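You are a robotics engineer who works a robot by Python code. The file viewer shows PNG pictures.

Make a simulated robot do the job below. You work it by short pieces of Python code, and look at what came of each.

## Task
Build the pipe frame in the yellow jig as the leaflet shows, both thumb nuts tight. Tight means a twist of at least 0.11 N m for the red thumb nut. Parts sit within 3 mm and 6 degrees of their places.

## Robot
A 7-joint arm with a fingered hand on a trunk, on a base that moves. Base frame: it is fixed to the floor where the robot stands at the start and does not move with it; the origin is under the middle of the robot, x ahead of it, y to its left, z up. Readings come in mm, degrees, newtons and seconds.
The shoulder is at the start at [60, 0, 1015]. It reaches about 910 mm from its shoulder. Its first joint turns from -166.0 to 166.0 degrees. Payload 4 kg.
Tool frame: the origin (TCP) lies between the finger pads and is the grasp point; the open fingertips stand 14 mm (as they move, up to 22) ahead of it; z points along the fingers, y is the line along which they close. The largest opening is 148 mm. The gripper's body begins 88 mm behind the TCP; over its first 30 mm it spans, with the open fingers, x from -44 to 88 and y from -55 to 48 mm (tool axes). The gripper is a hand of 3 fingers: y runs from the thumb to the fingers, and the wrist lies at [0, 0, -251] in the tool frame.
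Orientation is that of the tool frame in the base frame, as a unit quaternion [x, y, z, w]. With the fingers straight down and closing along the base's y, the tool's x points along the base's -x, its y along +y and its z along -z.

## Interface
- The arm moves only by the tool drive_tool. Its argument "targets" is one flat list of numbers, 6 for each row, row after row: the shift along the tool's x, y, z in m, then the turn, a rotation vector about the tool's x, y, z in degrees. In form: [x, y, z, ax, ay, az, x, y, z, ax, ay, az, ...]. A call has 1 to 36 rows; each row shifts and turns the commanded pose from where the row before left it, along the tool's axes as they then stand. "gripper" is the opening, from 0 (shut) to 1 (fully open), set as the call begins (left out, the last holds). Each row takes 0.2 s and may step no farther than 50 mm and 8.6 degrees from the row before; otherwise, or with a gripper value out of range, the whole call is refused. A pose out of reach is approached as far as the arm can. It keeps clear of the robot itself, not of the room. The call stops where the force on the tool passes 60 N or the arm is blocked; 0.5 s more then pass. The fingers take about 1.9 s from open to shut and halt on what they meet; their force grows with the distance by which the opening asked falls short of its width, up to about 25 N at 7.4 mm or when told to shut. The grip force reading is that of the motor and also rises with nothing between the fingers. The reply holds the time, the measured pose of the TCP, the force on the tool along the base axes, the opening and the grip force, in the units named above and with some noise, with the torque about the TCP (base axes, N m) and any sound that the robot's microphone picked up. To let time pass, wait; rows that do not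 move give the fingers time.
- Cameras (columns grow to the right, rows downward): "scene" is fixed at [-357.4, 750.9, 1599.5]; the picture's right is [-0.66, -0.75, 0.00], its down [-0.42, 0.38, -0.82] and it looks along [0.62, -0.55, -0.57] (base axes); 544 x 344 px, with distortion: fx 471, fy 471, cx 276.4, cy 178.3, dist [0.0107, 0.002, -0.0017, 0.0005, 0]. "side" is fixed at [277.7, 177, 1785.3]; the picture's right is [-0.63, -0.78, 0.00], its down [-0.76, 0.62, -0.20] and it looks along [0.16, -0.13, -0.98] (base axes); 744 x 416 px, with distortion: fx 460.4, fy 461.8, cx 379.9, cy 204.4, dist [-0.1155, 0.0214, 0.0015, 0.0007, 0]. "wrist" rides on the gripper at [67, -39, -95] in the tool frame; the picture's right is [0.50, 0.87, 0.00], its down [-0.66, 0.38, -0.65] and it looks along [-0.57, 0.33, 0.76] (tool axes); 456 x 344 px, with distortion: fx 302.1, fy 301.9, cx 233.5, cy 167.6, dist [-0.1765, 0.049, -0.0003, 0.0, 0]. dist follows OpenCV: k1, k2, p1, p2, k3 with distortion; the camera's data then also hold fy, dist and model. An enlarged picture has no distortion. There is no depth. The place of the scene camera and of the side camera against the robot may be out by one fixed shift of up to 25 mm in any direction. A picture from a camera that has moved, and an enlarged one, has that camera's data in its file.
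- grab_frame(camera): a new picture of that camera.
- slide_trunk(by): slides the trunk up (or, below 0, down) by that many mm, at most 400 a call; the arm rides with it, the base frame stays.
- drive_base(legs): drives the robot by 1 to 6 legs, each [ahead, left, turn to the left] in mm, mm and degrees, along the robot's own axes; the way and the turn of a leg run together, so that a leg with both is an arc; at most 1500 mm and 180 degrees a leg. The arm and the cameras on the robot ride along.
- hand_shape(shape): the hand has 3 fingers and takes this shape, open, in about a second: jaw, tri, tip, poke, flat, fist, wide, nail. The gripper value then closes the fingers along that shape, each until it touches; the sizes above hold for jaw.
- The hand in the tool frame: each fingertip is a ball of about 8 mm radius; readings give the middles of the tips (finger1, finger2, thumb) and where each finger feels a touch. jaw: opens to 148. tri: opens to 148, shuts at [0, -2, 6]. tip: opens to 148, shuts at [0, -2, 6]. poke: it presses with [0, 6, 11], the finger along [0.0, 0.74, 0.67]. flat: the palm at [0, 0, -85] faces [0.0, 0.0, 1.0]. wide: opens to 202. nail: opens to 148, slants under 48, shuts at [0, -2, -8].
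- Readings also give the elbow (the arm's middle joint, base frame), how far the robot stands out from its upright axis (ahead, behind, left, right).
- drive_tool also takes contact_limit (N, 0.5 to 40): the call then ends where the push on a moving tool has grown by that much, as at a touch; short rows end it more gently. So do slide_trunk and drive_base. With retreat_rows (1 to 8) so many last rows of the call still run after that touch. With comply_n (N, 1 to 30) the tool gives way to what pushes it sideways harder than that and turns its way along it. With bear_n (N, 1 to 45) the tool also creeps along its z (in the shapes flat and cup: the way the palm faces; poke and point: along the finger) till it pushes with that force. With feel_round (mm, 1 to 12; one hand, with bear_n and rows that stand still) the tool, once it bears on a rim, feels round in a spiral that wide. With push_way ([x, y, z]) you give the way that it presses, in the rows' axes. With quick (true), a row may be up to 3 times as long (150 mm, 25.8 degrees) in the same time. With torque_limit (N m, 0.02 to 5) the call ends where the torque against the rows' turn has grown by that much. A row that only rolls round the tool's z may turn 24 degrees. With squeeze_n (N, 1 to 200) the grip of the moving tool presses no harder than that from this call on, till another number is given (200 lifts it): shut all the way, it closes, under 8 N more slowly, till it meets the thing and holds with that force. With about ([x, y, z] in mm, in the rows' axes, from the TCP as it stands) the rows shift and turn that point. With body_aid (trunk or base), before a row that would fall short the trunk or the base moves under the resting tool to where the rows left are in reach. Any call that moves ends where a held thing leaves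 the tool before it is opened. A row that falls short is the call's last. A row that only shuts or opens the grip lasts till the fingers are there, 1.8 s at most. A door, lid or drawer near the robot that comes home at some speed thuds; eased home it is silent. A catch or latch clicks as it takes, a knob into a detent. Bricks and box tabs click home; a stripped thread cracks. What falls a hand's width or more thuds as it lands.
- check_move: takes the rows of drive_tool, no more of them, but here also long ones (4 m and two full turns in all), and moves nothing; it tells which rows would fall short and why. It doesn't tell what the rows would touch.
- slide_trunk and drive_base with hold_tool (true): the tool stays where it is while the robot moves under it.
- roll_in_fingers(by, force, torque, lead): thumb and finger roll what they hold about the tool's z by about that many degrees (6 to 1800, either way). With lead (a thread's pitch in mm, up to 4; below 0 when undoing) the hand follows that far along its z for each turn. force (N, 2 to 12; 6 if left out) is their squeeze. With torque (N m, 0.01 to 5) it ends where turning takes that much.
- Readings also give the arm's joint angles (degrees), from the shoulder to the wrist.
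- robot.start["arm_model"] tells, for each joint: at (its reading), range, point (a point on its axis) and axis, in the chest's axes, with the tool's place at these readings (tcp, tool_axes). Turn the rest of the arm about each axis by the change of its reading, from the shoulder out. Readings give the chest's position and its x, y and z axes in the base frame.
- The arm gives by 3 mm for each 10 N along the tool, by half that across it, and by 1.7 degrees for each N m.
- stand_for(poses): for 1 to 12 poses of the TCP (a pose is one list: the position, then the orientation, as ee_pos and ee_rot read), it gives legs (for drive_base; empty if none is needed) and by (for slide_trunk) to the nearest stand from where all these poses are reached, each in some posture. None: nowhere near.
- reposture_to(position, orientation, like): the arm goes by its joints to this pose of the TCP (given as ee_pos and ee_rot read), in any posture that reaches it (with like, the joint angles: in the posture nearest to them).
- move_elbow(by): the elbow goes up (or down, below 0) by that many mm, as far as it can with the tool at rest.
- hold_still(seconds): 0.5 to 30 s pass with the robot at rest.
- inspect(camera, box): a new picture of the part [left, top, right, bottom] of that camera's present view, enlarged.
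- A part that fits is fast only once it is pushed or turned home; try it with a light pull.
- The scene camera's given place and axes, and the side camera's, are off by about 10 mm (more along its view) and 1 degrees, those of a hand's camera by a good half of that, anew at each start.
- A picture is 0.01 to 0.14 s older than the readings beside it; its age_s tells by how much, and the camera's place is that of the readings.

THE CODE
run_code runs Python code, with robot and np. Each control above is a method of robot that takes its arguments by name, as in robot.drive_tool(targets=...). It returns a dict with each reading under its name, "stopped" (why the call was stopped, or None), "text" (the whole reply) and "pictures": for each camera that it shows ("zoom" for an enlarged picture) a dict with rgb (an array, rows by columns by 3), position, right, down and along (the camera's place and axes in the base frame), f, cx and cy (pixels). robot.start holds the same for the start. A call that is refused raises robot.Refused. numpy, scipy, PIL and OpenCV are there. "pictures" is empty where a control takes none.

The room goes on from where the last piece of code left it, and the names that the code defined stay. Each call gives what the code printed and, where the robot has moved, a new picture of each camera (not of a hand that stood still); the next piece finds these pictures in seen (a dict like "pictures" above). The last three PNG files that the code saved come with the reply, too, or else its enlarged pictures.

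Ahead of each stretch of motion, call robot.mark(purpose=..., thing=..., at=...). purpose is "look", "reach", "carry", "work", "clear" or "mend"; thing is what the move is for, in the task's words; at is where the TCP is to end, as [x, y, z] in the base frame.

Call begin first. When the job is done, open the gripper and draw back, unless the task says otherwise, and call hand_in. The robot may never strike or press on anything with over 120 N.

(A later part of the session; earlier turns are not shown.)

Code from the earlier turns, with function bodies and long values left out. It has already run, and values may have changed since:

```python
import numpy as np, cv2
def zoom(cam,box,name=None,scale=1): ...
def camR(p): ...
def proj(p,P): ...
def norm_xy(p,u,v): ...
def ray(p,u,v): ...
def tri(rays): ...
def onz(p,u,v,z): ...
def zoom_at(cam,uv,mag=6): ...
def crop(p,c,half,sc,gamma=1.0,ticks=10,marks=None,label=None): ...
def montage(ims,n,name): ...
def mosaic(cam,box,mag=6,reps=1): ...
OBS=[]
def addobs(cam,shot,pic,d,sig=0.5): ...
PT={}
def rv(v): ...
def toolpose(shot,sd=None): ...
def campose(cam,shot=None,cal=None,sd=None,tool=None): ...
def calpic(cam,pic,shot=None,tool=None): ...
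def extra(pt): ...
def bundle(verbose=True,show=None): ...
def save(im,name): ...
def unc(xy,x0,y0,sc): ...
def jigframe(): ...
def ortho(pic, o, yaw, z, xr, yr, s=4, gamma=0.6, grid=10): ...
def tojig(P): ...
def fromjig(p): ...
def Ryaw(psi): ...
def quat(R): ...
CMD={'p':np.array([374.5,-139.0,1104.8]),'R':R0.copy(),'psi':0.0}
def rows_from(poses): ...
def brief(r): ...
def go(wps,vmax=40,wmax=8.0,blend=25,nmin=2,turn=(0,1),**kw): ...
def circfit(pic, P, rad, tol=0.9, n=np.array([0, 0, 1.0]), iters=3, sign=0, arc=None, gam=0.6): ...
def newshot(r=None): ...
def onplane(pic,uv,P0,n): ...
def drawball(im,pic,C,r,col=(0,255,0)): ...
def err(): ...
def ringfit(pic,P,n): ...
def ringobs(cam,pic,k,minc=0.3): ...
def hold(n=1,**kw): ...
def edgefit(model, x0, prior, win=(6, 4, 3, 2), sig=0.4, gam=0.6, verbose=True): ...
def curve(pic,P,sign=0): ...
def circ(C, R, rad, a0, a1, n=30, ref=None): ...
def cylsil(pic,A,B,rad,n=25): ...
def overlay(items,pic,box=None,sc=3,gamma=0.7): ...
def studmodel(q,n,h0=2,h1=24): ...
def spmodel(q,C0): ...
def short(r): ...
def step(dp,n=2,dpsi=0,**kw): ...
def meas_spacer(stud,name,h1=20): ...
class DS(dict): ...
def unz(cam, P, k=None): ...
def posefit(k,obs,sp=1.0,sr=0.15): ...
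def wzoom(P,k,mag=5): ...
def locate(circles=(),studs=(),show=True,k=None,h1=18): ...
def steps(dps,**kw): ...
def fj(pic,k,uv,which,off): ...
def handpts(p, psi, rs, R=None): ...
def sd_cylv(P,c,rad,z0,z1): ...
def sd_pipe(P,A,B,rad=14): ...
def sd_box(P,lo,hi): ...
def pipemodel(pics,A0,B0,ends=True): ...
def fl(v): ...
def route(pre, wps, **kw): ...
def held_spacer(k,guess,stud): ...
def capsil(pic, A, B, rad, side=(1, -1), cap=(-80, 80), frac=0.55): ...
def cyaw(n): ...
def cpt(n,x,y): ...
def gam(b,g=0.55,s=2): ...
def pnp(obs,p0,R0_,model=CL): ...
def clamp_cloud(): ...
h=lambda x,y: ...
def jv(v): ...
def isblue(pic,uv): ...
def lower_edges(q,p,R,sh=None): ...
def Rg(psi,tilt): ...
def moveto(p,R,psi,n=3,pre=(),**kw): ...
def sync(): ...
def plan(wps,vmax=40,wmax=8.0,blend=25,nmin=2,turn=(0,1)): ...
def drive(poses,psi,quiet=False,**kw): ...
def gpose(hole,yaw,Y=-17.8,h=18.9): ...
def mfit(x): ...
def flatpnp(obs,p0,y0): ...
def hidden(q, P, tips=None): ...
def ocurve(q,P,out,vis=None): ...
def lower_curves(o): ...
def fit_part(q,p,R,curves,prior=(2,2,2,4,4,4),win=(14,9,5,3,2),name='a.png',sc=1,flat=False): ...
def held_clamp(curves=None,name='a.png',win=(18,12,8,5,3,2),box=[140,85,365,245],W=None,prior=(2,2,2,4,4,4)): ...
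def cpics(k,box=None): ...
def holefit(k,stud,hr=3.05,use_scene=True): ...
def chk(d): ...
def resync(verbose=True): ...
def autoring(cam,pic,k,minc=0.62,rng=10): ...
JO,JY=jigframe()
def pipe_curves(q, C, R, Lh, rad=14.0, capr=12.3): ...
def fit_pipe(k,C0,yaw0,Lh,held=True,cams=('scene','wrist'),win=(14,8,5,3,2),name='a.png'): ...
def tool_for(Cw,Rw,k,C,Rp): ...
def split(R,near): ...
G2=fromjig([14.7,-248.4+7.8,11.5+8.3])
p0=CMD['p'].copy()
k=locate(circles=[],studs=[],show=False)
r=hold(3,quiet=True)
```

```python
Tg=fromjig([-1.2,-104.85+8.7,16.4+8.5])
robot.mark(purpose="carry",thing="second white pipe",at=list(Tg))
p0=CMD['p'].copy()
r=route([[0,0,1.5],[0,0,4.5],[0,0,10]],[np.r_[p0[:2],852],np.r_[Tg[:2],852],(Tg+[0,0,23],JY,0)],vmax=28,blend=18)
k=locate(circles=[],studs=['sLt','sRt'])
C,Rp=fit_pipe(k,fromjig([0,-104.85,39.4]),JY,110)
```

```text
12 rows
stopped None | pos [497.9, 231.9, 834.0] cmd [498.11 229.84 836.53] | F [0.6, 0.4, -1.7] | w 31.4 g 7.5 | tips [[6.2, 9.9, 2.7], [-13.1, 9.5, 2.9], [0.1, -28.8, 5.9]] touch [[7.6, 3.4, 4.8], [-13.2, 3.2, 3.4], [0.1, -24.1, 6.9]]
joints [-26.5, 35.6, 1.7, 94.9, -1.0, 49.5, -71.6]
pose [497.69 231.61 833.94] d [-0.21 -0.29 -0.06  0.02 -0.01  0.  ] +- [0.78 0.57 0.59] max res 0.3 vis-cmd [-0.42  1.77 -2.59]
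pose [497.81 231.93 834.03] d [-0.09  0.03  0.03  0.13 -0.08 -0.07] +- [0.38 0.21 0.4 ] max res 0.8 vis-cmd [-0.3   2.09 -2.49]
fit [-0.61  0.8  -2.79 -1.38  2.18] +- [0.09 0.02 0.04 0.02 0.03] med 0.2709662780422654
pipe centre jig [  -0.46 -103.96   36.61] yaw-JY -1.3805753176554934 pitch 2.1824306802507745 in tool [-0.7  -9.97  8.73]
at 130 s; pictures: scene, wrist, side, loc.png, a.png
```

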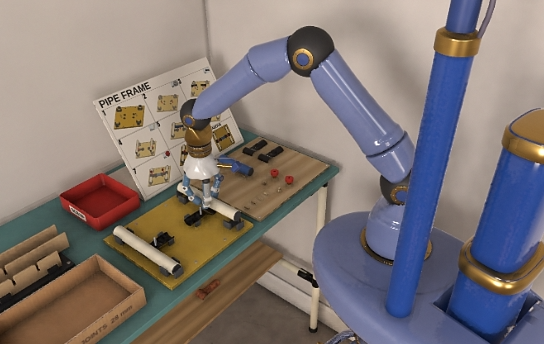

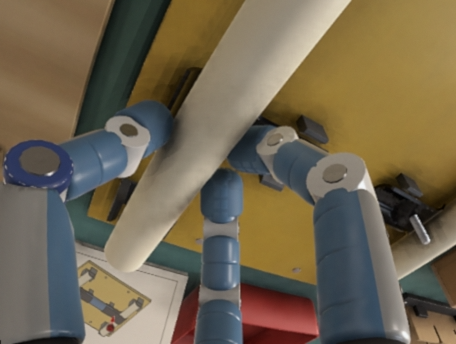

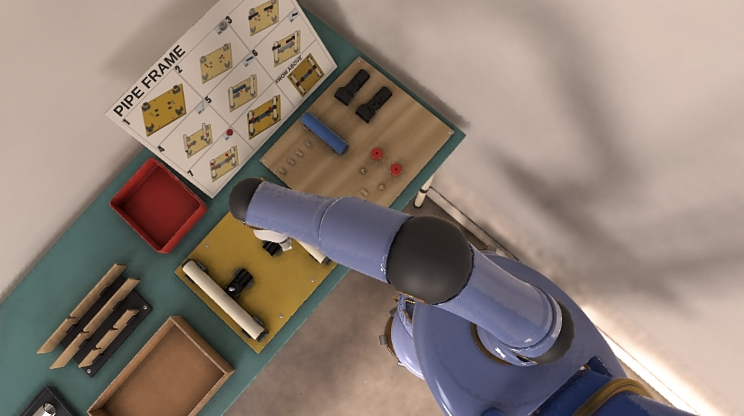

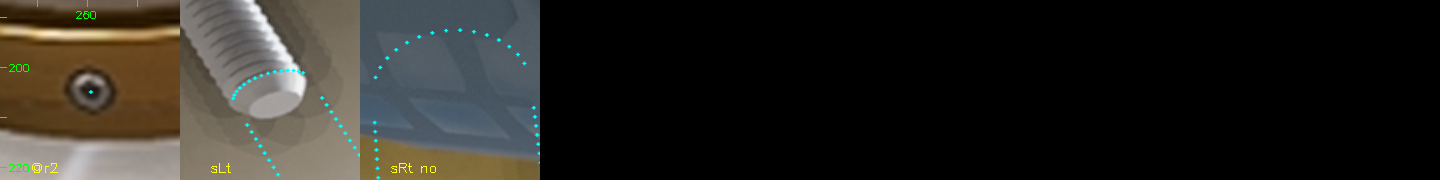

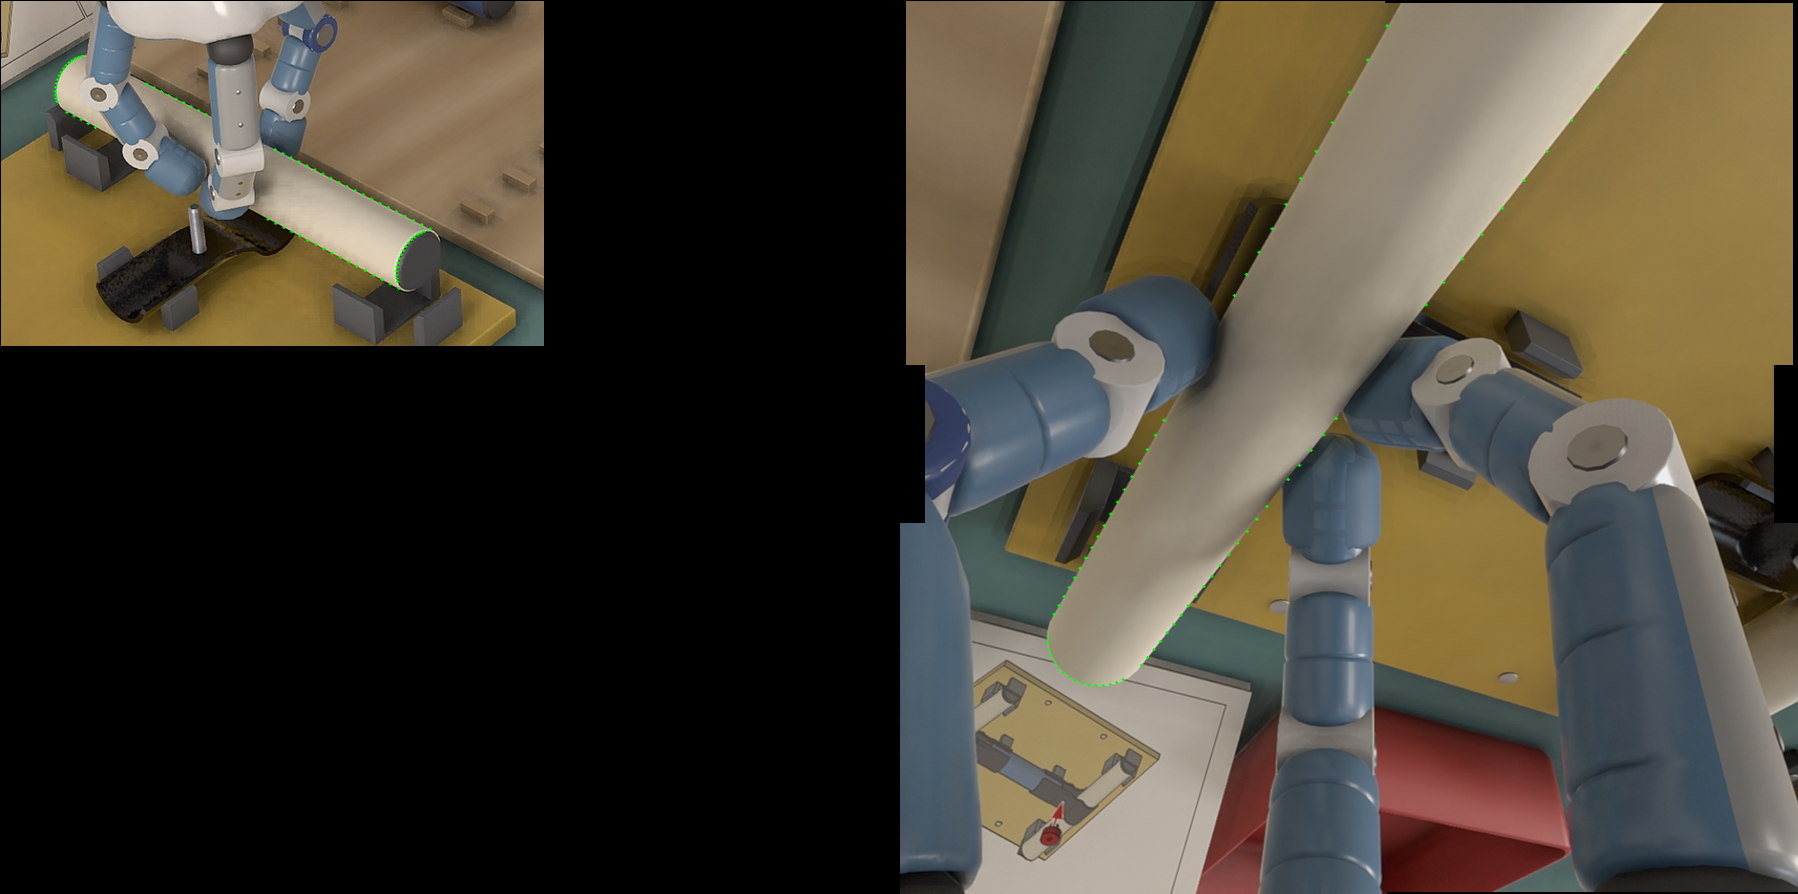

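```python
T,R,c_t,R_t=tool_for(fromjig([-0.6,-105.2,33]),rv([0,0,JY]),k,C,Rp)
psi,tl=split(R,JY); print(T,T-CMD['p'],psi,tl)
r=moveto(T,R,psi,n=3,contact_limit=3)
k=locate(circles=[],studs=['sLt'],show=False)
C,Rp=fit_pipe(k,fromjig([-0.6,-105.2,33]),JY,110)
Hs=zoom_at('scene',unz('scene',PT['sRt']),6)
save(crop(Hs,proj(calpic('scene',Hs),PT['sRt'])[0],70,6,0.7),'b.png')
```

```text
[497.33 230.56 830.38] [-0.78  0.72 -6.15] 11.40773885778761 [-0.31 -2.08 -0.01]
stopped None | pos [496.8, 230.8, 826.9] cmd [497.33 230.56 830.38] | F [0.2, 1.3, -1.5] | w 31.3 g 8.2 | tips [[7.9, 8.8, 3.2], [-13.1, 9.5, 2.9], [0.1, -28.8, 5.9]] touch [[8.8, 4.4, 4.6], [-13.6, 2.9, 3.7], [-0.2, -24.0, 6.9]]
pose [497.25 230.51 827.82] d [ 0.45 -0.29  0.92  0.02  0.04  0.  ] +- [0.81 0.59 0.64] max res 0.9 vis-cmd [-0.08 -0.05 -2.56]
pose [497.82 229.34 827.05] d [ 1.02 -1.46  0.15 -0.22  0.16  0.09] +- [0.41 0.23 0.45] max res 1.5 vis-cmd [ 0.49 -1.22 -3.33]
fit [ 0.71 -1.31 -3.95  0.82 -1.01] +- [0.08 0.02 0.03 0.01 0.02] med 0.13229236560469657
pipe centre jig [  -0.13 -106.61   29.05] yaw-JY 0.8164103967728842 pitch -1.0096623145425554 in tool [ -0.81 -10.07   9.4 ]
at 131 s; pictures: scene, wrist, side, a.png, b.png
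```

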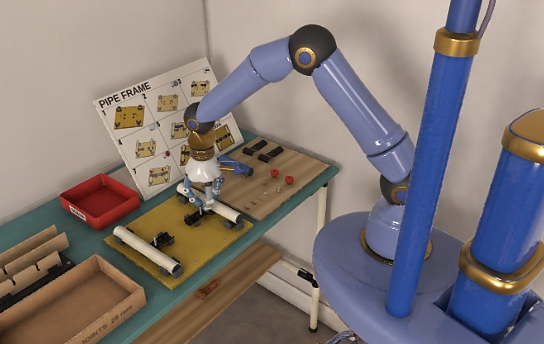

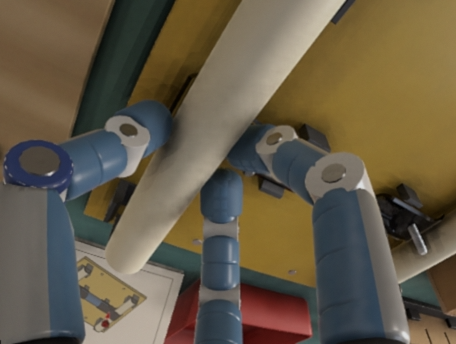

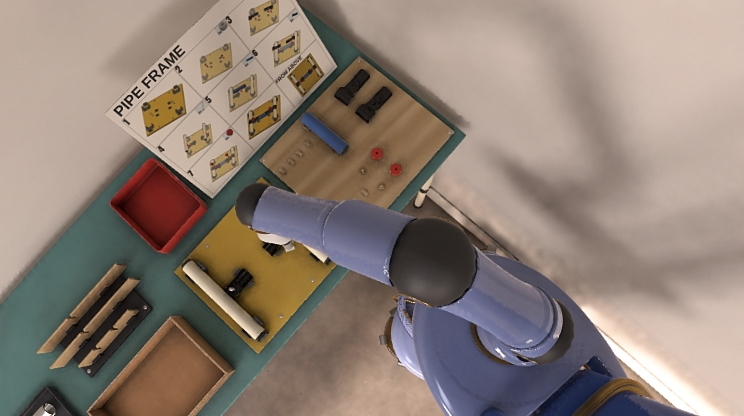

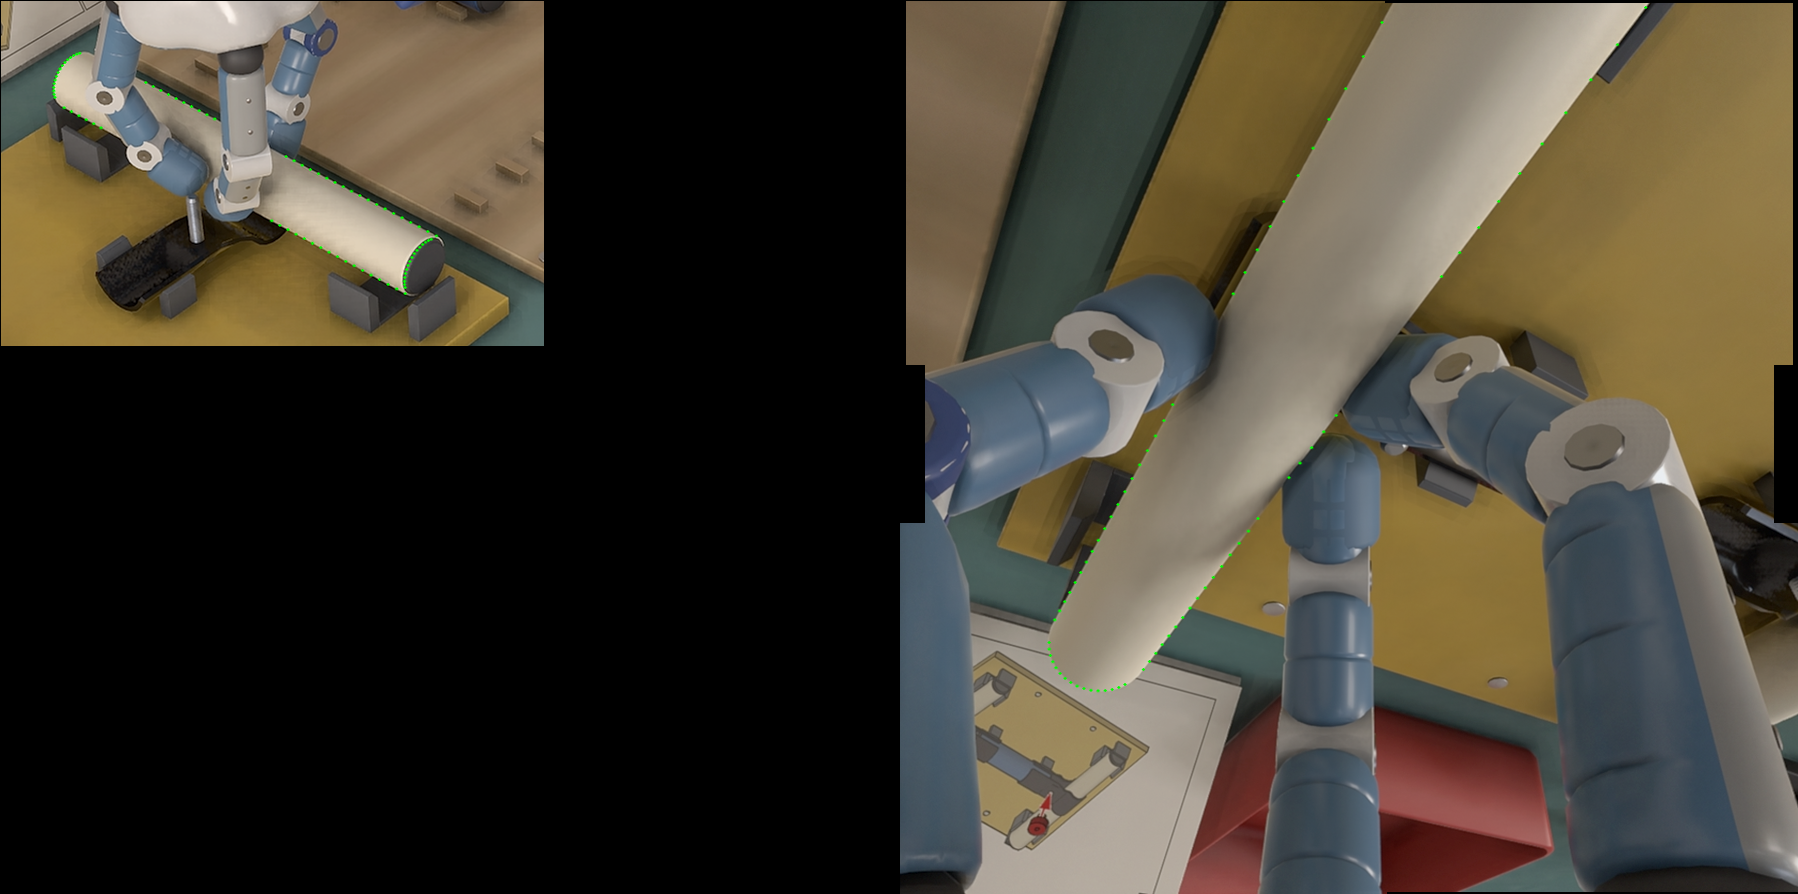

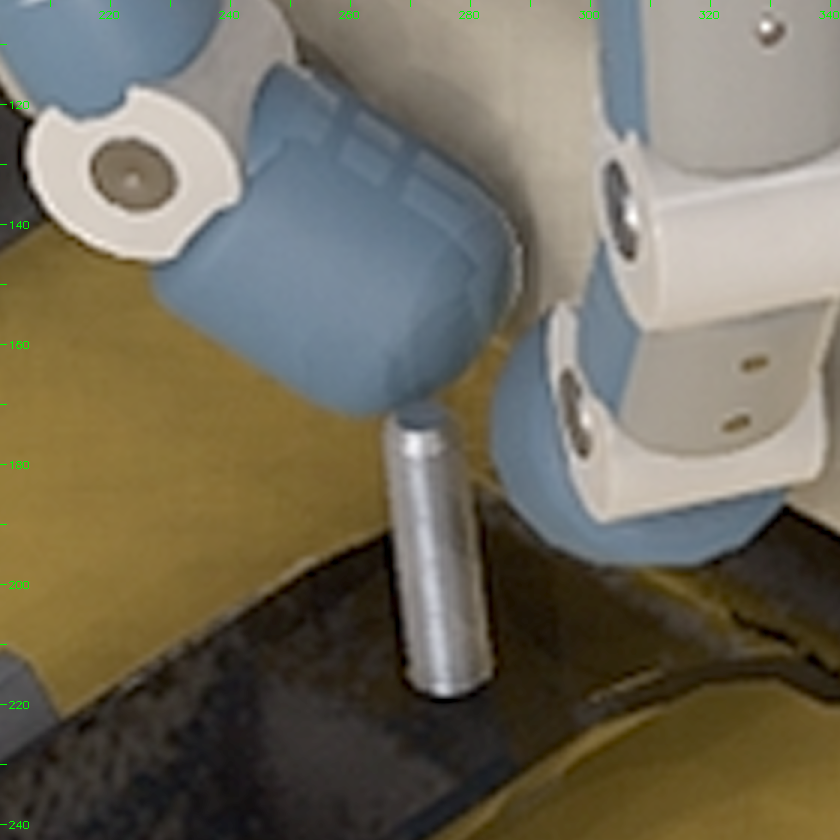

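```python
p0=CMD['p'].copy(); R1=rv([0,0,-0.5])@CMD['R']
poses=[(p0+jv([0,1.0,-1.5]),R1)]+[(p0+jv([0,1.1,-z]),R1) for z in (4,6.5,8.5,10,11.3)]
r=drive(poses,CMD['psi']-0.5,quiet=True,contact_limit=3); short(r)
k=locate(circles=[],studs=['sLt'],show=False)
C,Rp=fit_pipe(k,fromjig([-0.3,-105.2,18.5]),JY,110)
```

```text
stopped None | pos [497.6, 231.8, 817.5] cmd [497.13 231.64 819.08] | F [-0.2, -0.8, -1.5] | w 31.3 g 7.9 | tips [[7.9, 8.8, 3.2], [-13.1, 9.5, 2.9], [0.1, -28.8, 5.9]] touch [[7.9, 3.7, 5.5], [-13.0, 2.9, 3.8], [-0.2, -23.8, 6.9]]
pose [497.52 231.54 817.59] d [-0.08 -0.26  0.09  0.02 -0.    0.  ] +- [0.77 0.57 0.61] max res 0.3 vis-cmd [ 0.38 -0.1  -1.49]
pose [497.52 231.54 817.59] d [-0.08 -0.26  0.09  0.02 -0.    0.  ] +- [0.77 0.57 0.61] max res 0.3 vis-cmd [ 0.38 -0.1  -1.49]
fit [ 0.22  0.73  1.61  0.29 -0.94] +- [0.08 0.02 0.04 0.02 0.03] med 0.3172842787512812
pipe centre jig [   0.05 -104.52   20.11] yaw-JY 0.2909155670191055 pitch -0.9432950200439983 in tool [ -1.   -10.24   8.83]
at 133 s; pictures: scene, wrist, side, a.png
```

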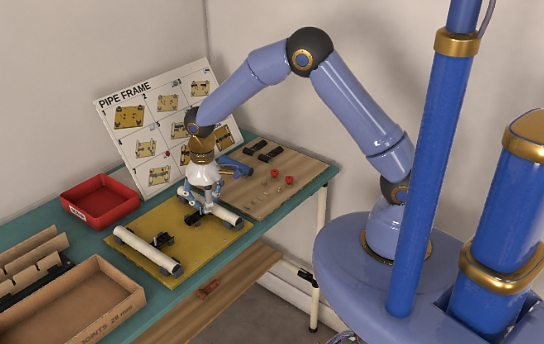

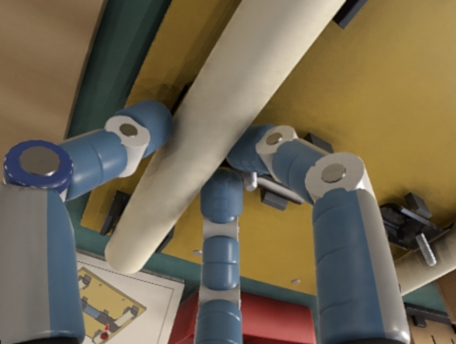

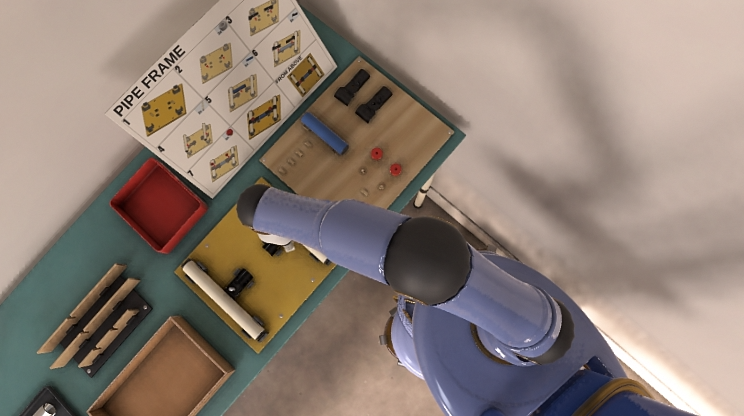

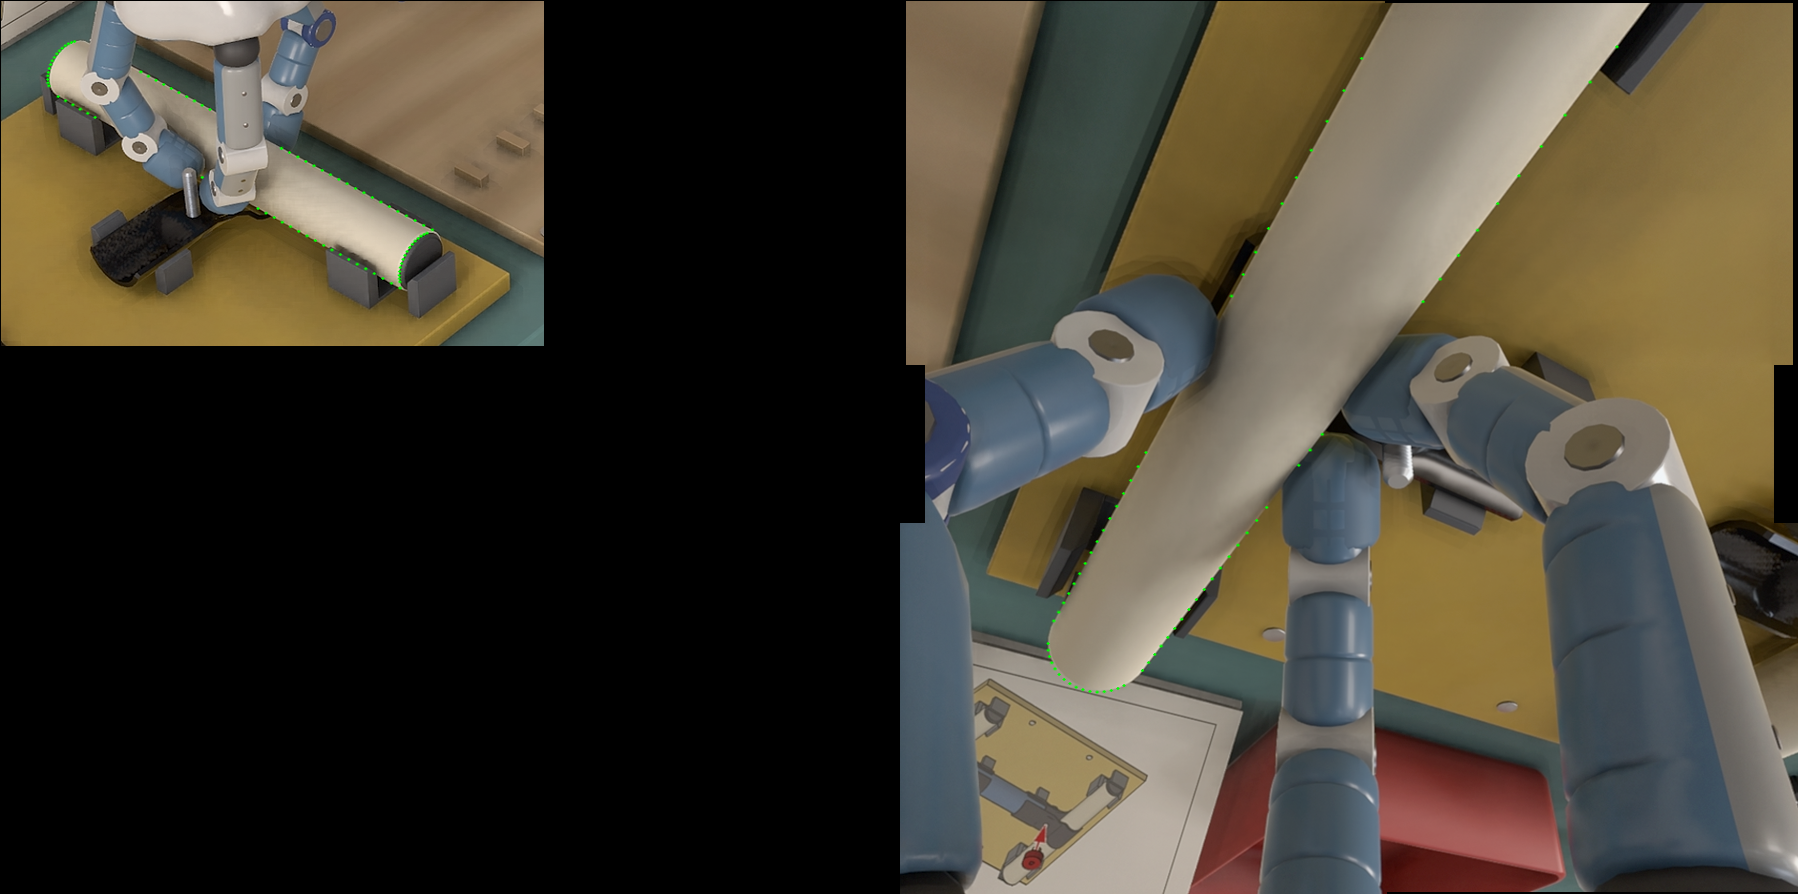

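```python
r=steps([[0,0,-1.2],[0,0,-1.1],[0,0,-0.9]],contact_limit=2.5)
k=locate(circles=[],studs=[],show=False)
C,Rp=fit_pipe(k,fromjig([0,-104.8,17.5]),JY,110,name=None)
```

```text
stopped None | pos [496.7, 230.1, 815.3] cmd [497.13 231.64 815.88] | F [0.0, -0.3, -1.8] | w 31.2 g 8.2 | tips [[7.9, 8.8, 3.2], [-13.1, 9.5, 2.9], [0.1, -28.8, 5.9]] touch [[7.7, 3.9, 4.2], [-13.0, 3.0, 4.9], [-0.6, -23.9, 6.9]]
pose [497.19 230.73 815.46] d [ 0.49  0.63  0.16 -0.04  0.03 -0.01] +- [0.8  0.59 0.62] max res 0.6 vis-cmd [ 0.05 -0.91 -0.42]
pose [497.19 230.73 815.46] d [ 0.49  0.63  0.16 -0.04  0.03 -0.01] +- [0.8  0.59 0.62] max res 0.6 vis-cmd [ 0.05 -0.91 -0.42]
fit [-0.26 -0.5   0.28  0.18 -0.98] +- [0.07 0.02 0.03 0.01 0.02] med 0.23015540819316815
pipe centre jig [  -0.34 -105.24   17.78] yaw-JY 0.1758021858879193 pitch -0.9820375809661795 in tool [ -1.06 -10.19   9.06]
at 134 s; pictures: scene, wrist, side, 740_zoom.png, 741_zoom.png, 742_zoom.png
```

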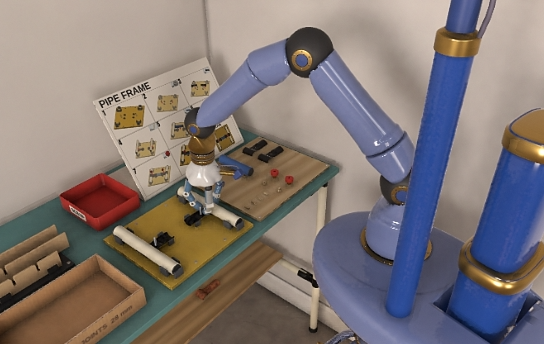

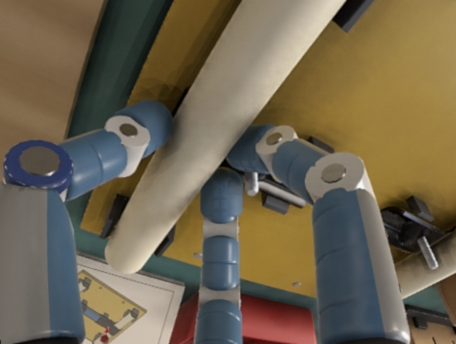

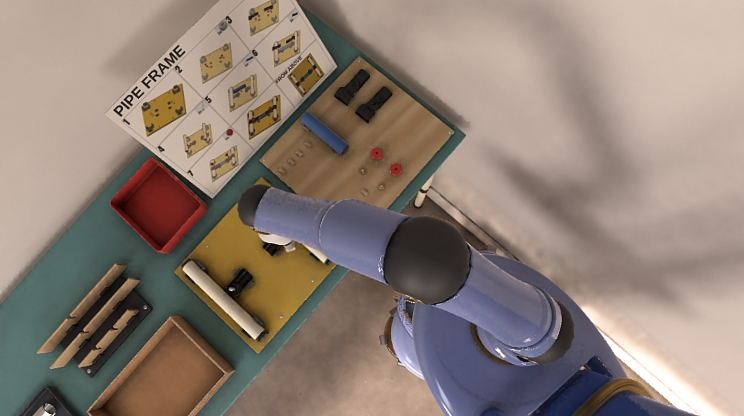

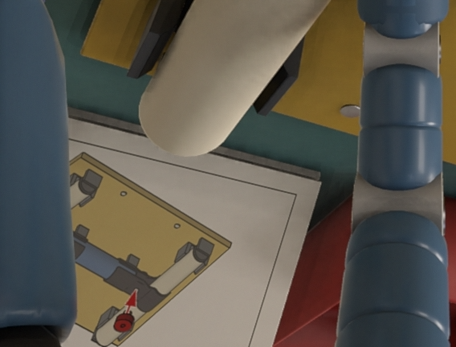

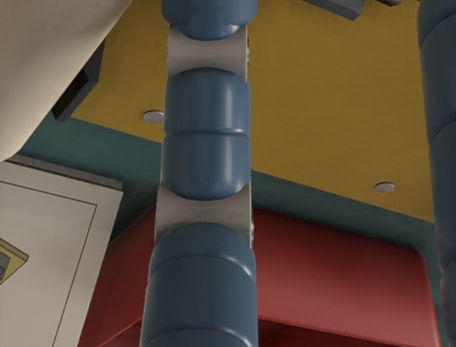

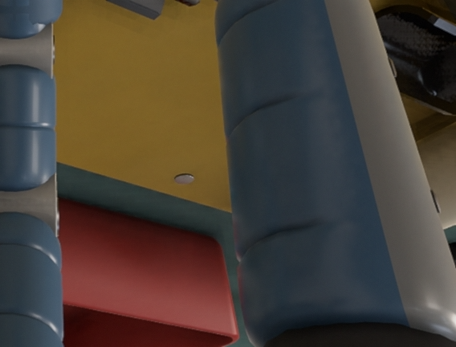

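```python
robot.mark(purpose="clear",thing="second white pipe",at=list(CMD['p']+[0,0,38]))
r=steps([[0,0,0],[0,0,0.5],[0,0,1],[0,0,2],[0,0,6],[0,0,12],[0,0,16]],gripper=58/148)
GB=fromjig([85.35,-305.25+7.3,11.5+8.6])
robot.mark(purpose="reach",thing="blue pipe",at=list(GB))
p0=CMD['p'].copy()
r=route([],[np.r_[p0[:2],864],np.r_[GB[:2],864],(GB+[0,0,36],JY,0)],vmax=40,blend=22)
k=locate(circles=[],studs=[],show=False)
C2,Rp2=fit_pipe(k,fromjig([0,-104.85,16.0]),JY,110,held=False,cams=('scene',),name='b.png',win=(6,4,3,2))
C,Rp=fit_pipe(k,fromjig([85.35,-305.25,11.5]),JY,61.85,held=True,win=(10,6,3,2))
```

```text
stopped None | pos [498.6, 229.9, 854.6] cmd [497.13 231.64 853.38] | F [0.0, -0.4, -0.1] | w 58.1 g 0.1 | tips [[31.6, 17.4, 5.6], [-31.8, 18.3, 5.7], [-0.3, -37.3, 5.7]] touch None
8 rows
stopped None | pos [620.8, 45.9, 844.3] cmd [618.65  46.3  844.73] | F [0.6, -0.5, 0.3] | w 58.1 g 0.0 | tips [[31.6, 17.4, 5.6], [-31.8, 18.3, 5.7], [-0.3, -37.3, 5.7]] touch None
joints [-4.6, 45.2, -0.1, 74.9, 0.4, 60.0, -96.0]
pose [620.78  46.04 844.11] d [-0.02  0.14 -0.19 -0.01 -0.   -0.  ] +- [0.78 0.63 0.53] max res 0.2 vis-cmd [ 2.13 -0.27 -0.62]
pose [620.78  46.04 844.11] d [-0.02  0.14 -0.19 -0.01 -0.   -0.  ] +- [0.78 0.63 0.53] max res 0.2 vis-cmd [ 2.13 -0.27 -0.62]
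fit [ 0.68 -0.68 -1.12 -0.1   0.17] +- [1.04 0.62 0.92 0.06 0.07] med 0.12197159238082363
pipe centre jig [   0.55 -105.64   14.88] yaw-JY -0.10007087151323901 pitch 0.16926691980504285 in tool [ 86.27 192.88  42.09]
fit [ 0.27 -0.91 -0.52 -0.11  0.19] +- [0.02 0.02 0.04 0.02 0.04] med 0.36981533774009323
pipe centre jig [  85.46 -306.19   10.98] yaw-JY -0.11442162318301285 pitch 0.1888393301679272 in tool [ 1.81 -7.88 44.46]
at 139 s; pictures: scene, wrist, side, b.png, a.png
```

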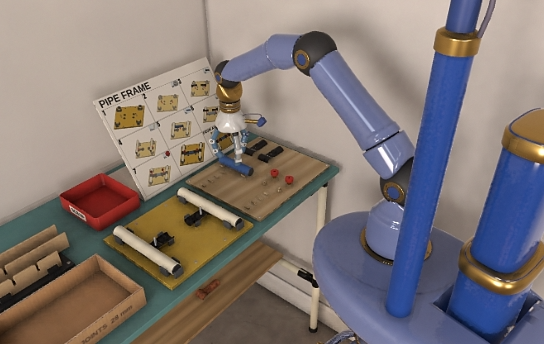

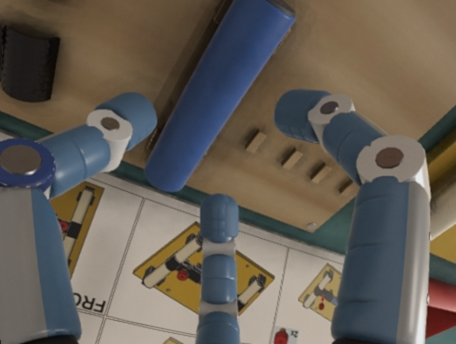

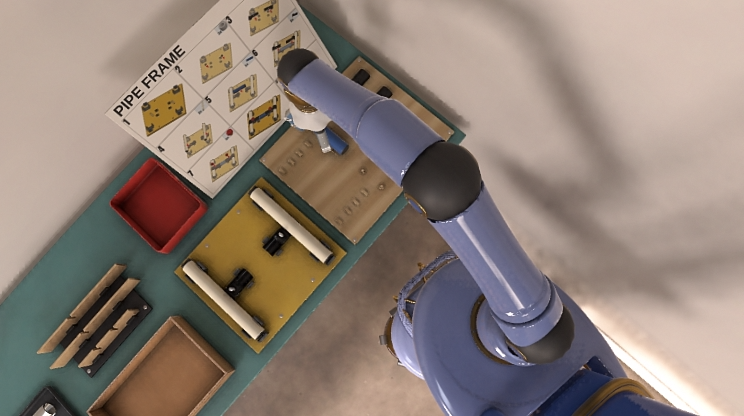

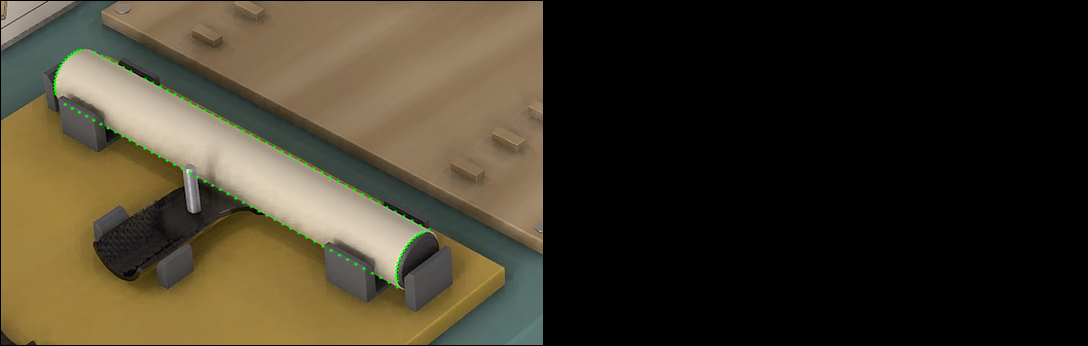

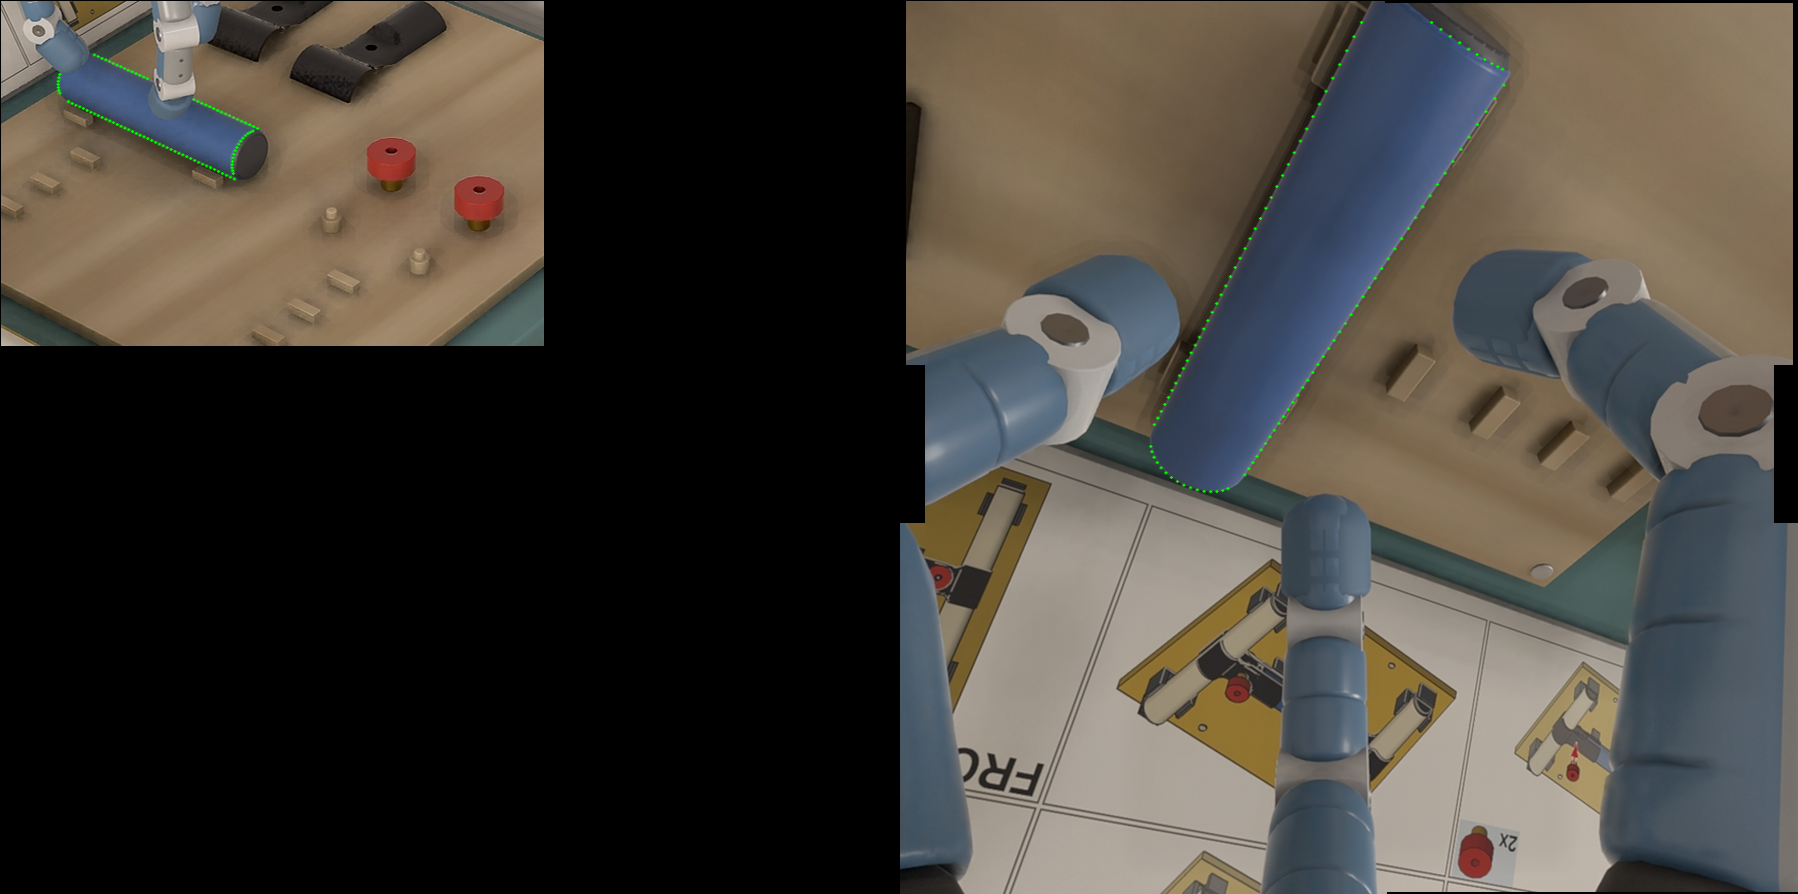

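```python
r=steps([jv([-0.9,0.3,-7]),jv([-0.8,0,-11]),[0,0,-9],[0,0,-5],[0,0,-2.5],[0,0,-1.2]])
r=hold(1,quiet=True,gripper=0,squeeze_n=6.5); short(r)
r=hold(3,quiet=True); short(r)
```

```text
stopped None | pos [617.2, 45.5, 807.3] cmd [616.92  46.3  809.03] | F [-0.1, -0.3, -0.6] | w 58.1 g 0.1 | tips [[31.6, 17.4, 5.6], [-31.8, 18.3, 5.7], [-0.3, -37.3, 5.7]] touch None
stopped None | pos [617.2, 46.7, 808.3] cmd [616.92  46.3  809.03] | F [0.04, 0.21, 0.11] | w 33.9 g 0.2 | tips [[18.9, 12.9, 7.3], [-21.0, 12.9, 6.9], [-0.1, -28.9, 5.3]] touch [[18.9, 5.5, 5.9], [-21.3, 6.2, 5.8], [-0.6, -22.3, 7.2]]
stopped None | pos [617.3, 45.6, 807.4] cmd [616.92  46.3  809.03] | F [-0.52, 1.38, 0.2] | w 30.1 g 6.3 | tips [[10.8, 9.9, 5.4], [-18.0, 10.9, 5.1], [0.5, -27.2, 6.4]] touch [[10.6, 5.6, 5.8], [-17.6, 4.7, 3.5], [0.6, -23.1, 5.8]]
at 143 s; pictures: scene, wrist, side
```

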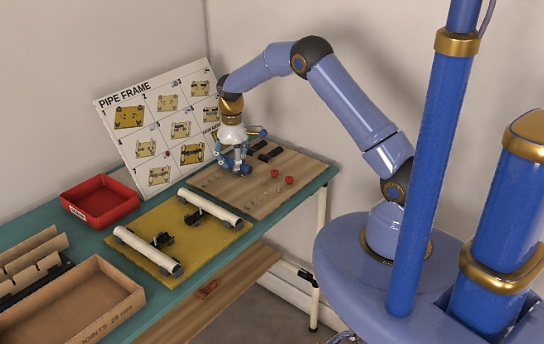

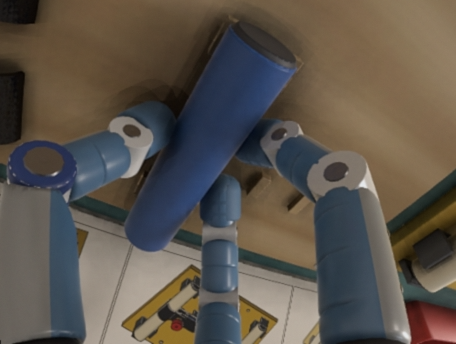

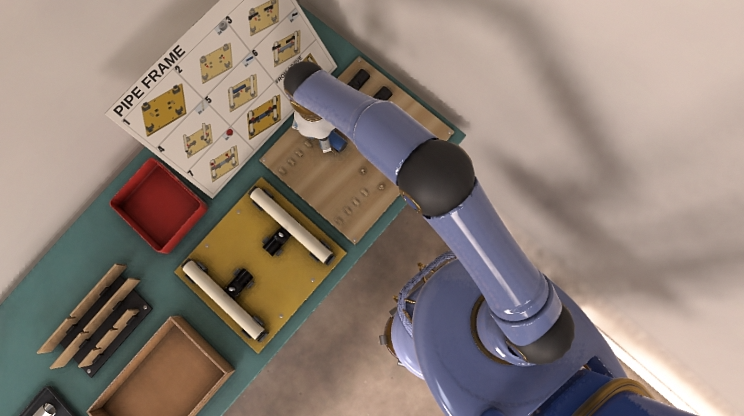

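```python
Tg=fromjig([8,0,16.0+8.5])
robot.mark(purpose="carry",thing="blue pipe",at=list(Tg))
p0=CMD['p'].copy()
r=route([[0,0,1.5],[0,0,4.5],[0,0,10]],[np.r_[p0[:2],864],np.r_[Tg[:2],864],(Tg+[0,0,22],JY-90,0)],vmax=30,blend=22,turn=(0.08,0.9))
k=locate(circles=[],studs=['sLt','sRt'])
tp,tR=toolpose(k)
C,Rp=fit_pipe(k,tp+tR@np.array([0,-8,8.5]),JY-90,61.85)
```

```text
19 rows
stopped None | pos [491.2, 327.1, 835.5] cmd [490.34 326.11 835.13] | F [0.0, 0.0, -0.9] | w 30.3 g 6.4 | tips [[8.4, 9.3, 4.2], [-16.4, 9.9, 3.8], [-0.6, -29.0, 6.2]] touch [[9.2, 4.0, 4.2], [-15.9, 3.3, 2.9], [0.5, -23.3, 5.1]]
joints [-49.5, 43.8, -19.1, 82.0, 15.6, 56.9, 16.4]
pose [491.09 326.85 835.52] d [-0.11 -0.25  0.02  0.02 -0.01  0.  ] +- [0.79 0.53 0.61] max res 0.3 vis-cmd [0.76 0.73 0.4 ]
pose [490.11 327.11 835.97] d [-1.09  0.01  0.47  0.    0.08 -0.06] +- [0.34 0.46 0.45] max res 1.1 vis-cmd [-0.22  1.    0.84]
fit [-2.06  0.1   3.82 -1.39  0.64] +- [0.02 0.05 0.06 0.03 0.09] med 0.13437463005789843
pipe centre jig [-2.06  1.43 42.67] yaw-JY -91.39233163295785 pitch 0.6390464555353271 in tool [  0.46 -10.01   4.68]
at 147 s; pictures: scene, wrist, side, loc.png, a.png
```

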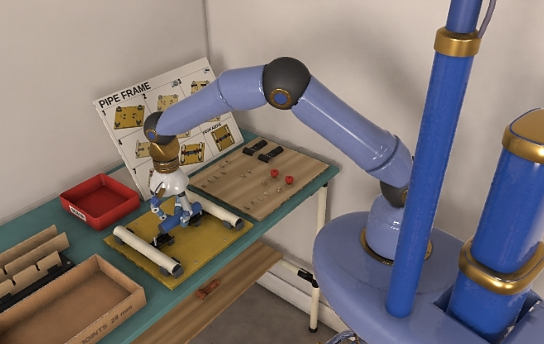

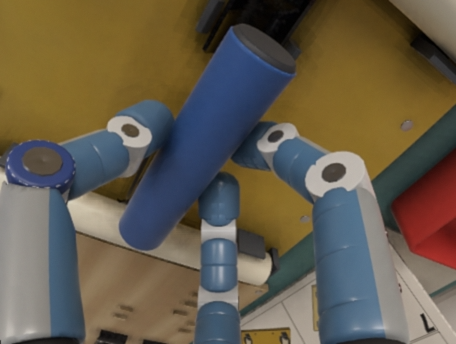

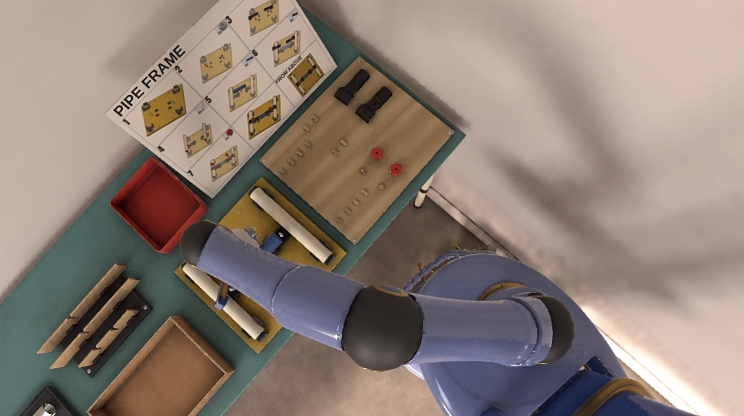

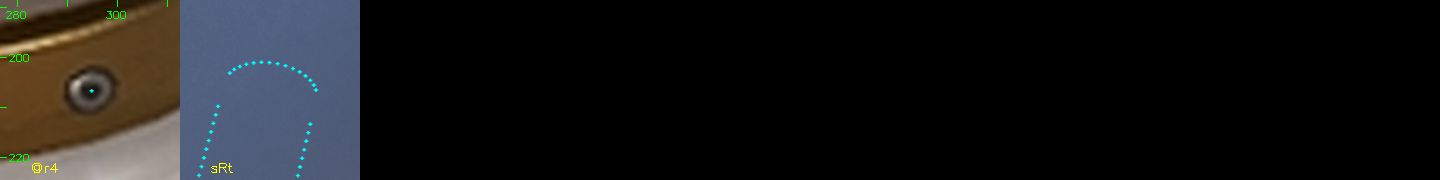

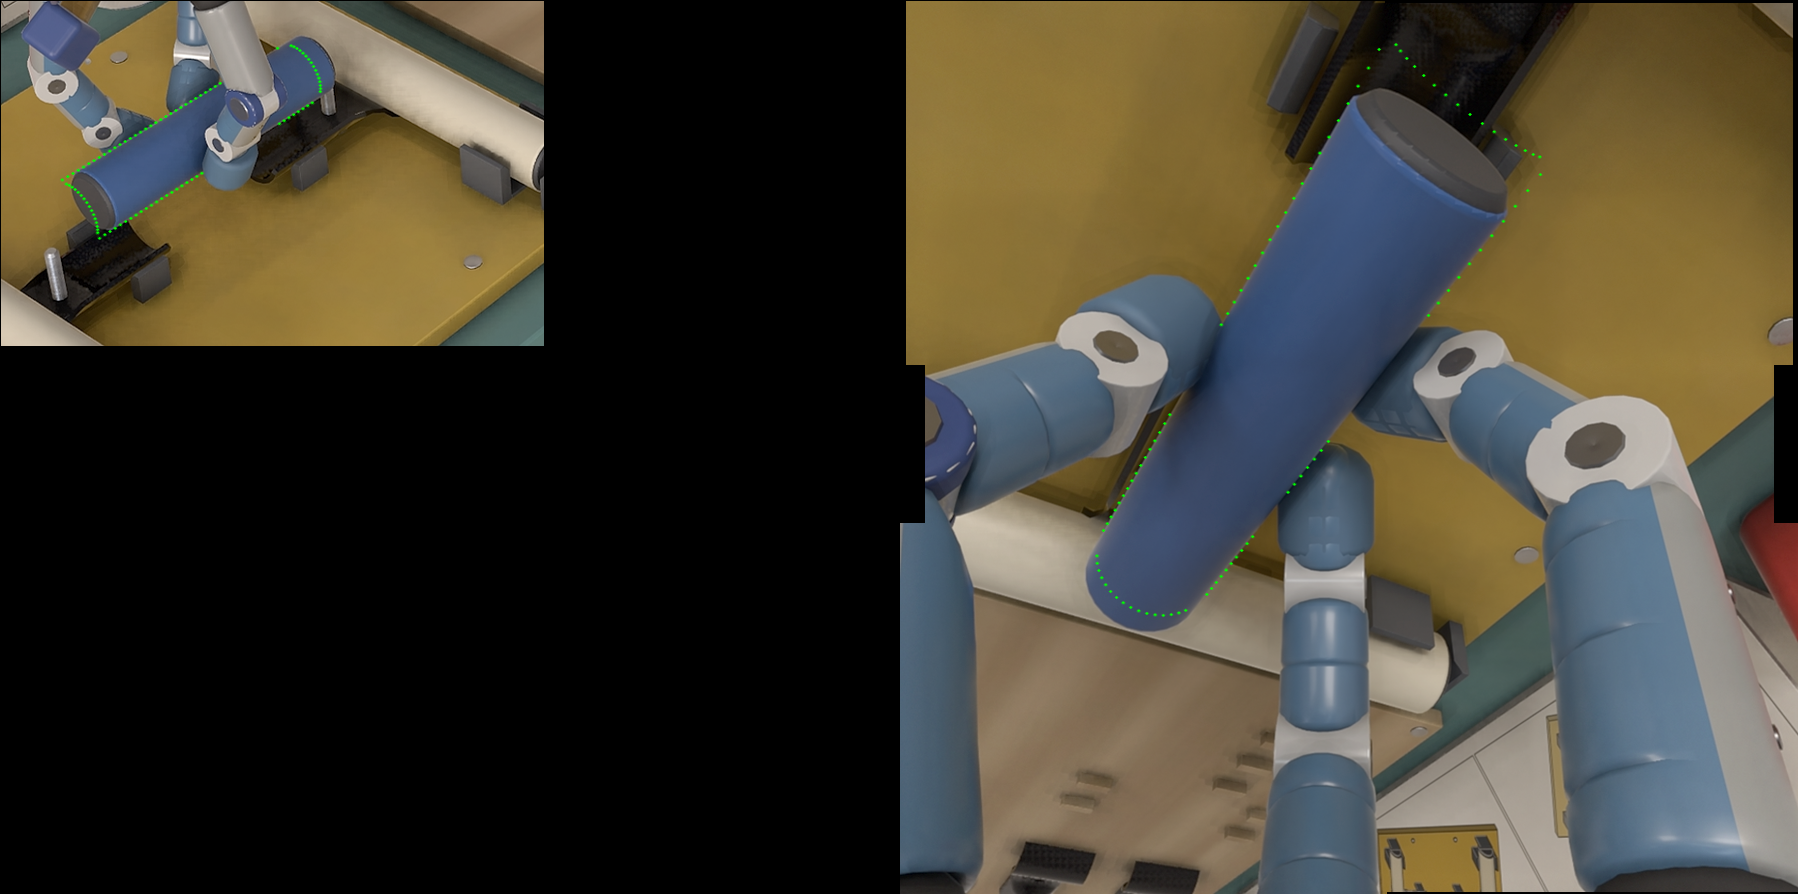

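```python
OBS[:]=[o for o in OBS if not(o[1]==k and o[2] in('sRt','sLt'))]
k=locate(circles=[(n,3.95) for n in ('J1','J2','J3','J4')],studs=[],k=k)
tp,tR=toolpose(k)
C,Rp=fit_pipe(k,tp+tR@np.array([-5.5,-9.5,8.0]),JY-91,61.85,win=(14,10,6,3,2))
```

```text
pose [491.1  326.85 835.53] d [-0.1  -0.25  0.03  0.01 -0.01  0.  ] +- [0.79 0.53 0.61] max res 0.2 vis-cmd [0.76 0.74 0.4 ]
pose [490.9  326.79 835.57] d [-0.3  -0.31  0.07 -0.02  0.03  0.01] +- [0.25 0.14 0.23] max res 0.3 vis-cmd [0.57 0.68 0.44]
fit [-0.07 -3.32  2.67 -0.24  1.  ] +- [0.02 0.03 0.05 0.02 0.04] med 0.3078685161015882
pipe centre jig [-1.45 -8.27 41.64] yaw-JY -91.2390944927586 pitch 1.0028235925097808 in tool [ -8.76 -10.17   5.34]
at 147 s; pictures: loc.png, a.png
```

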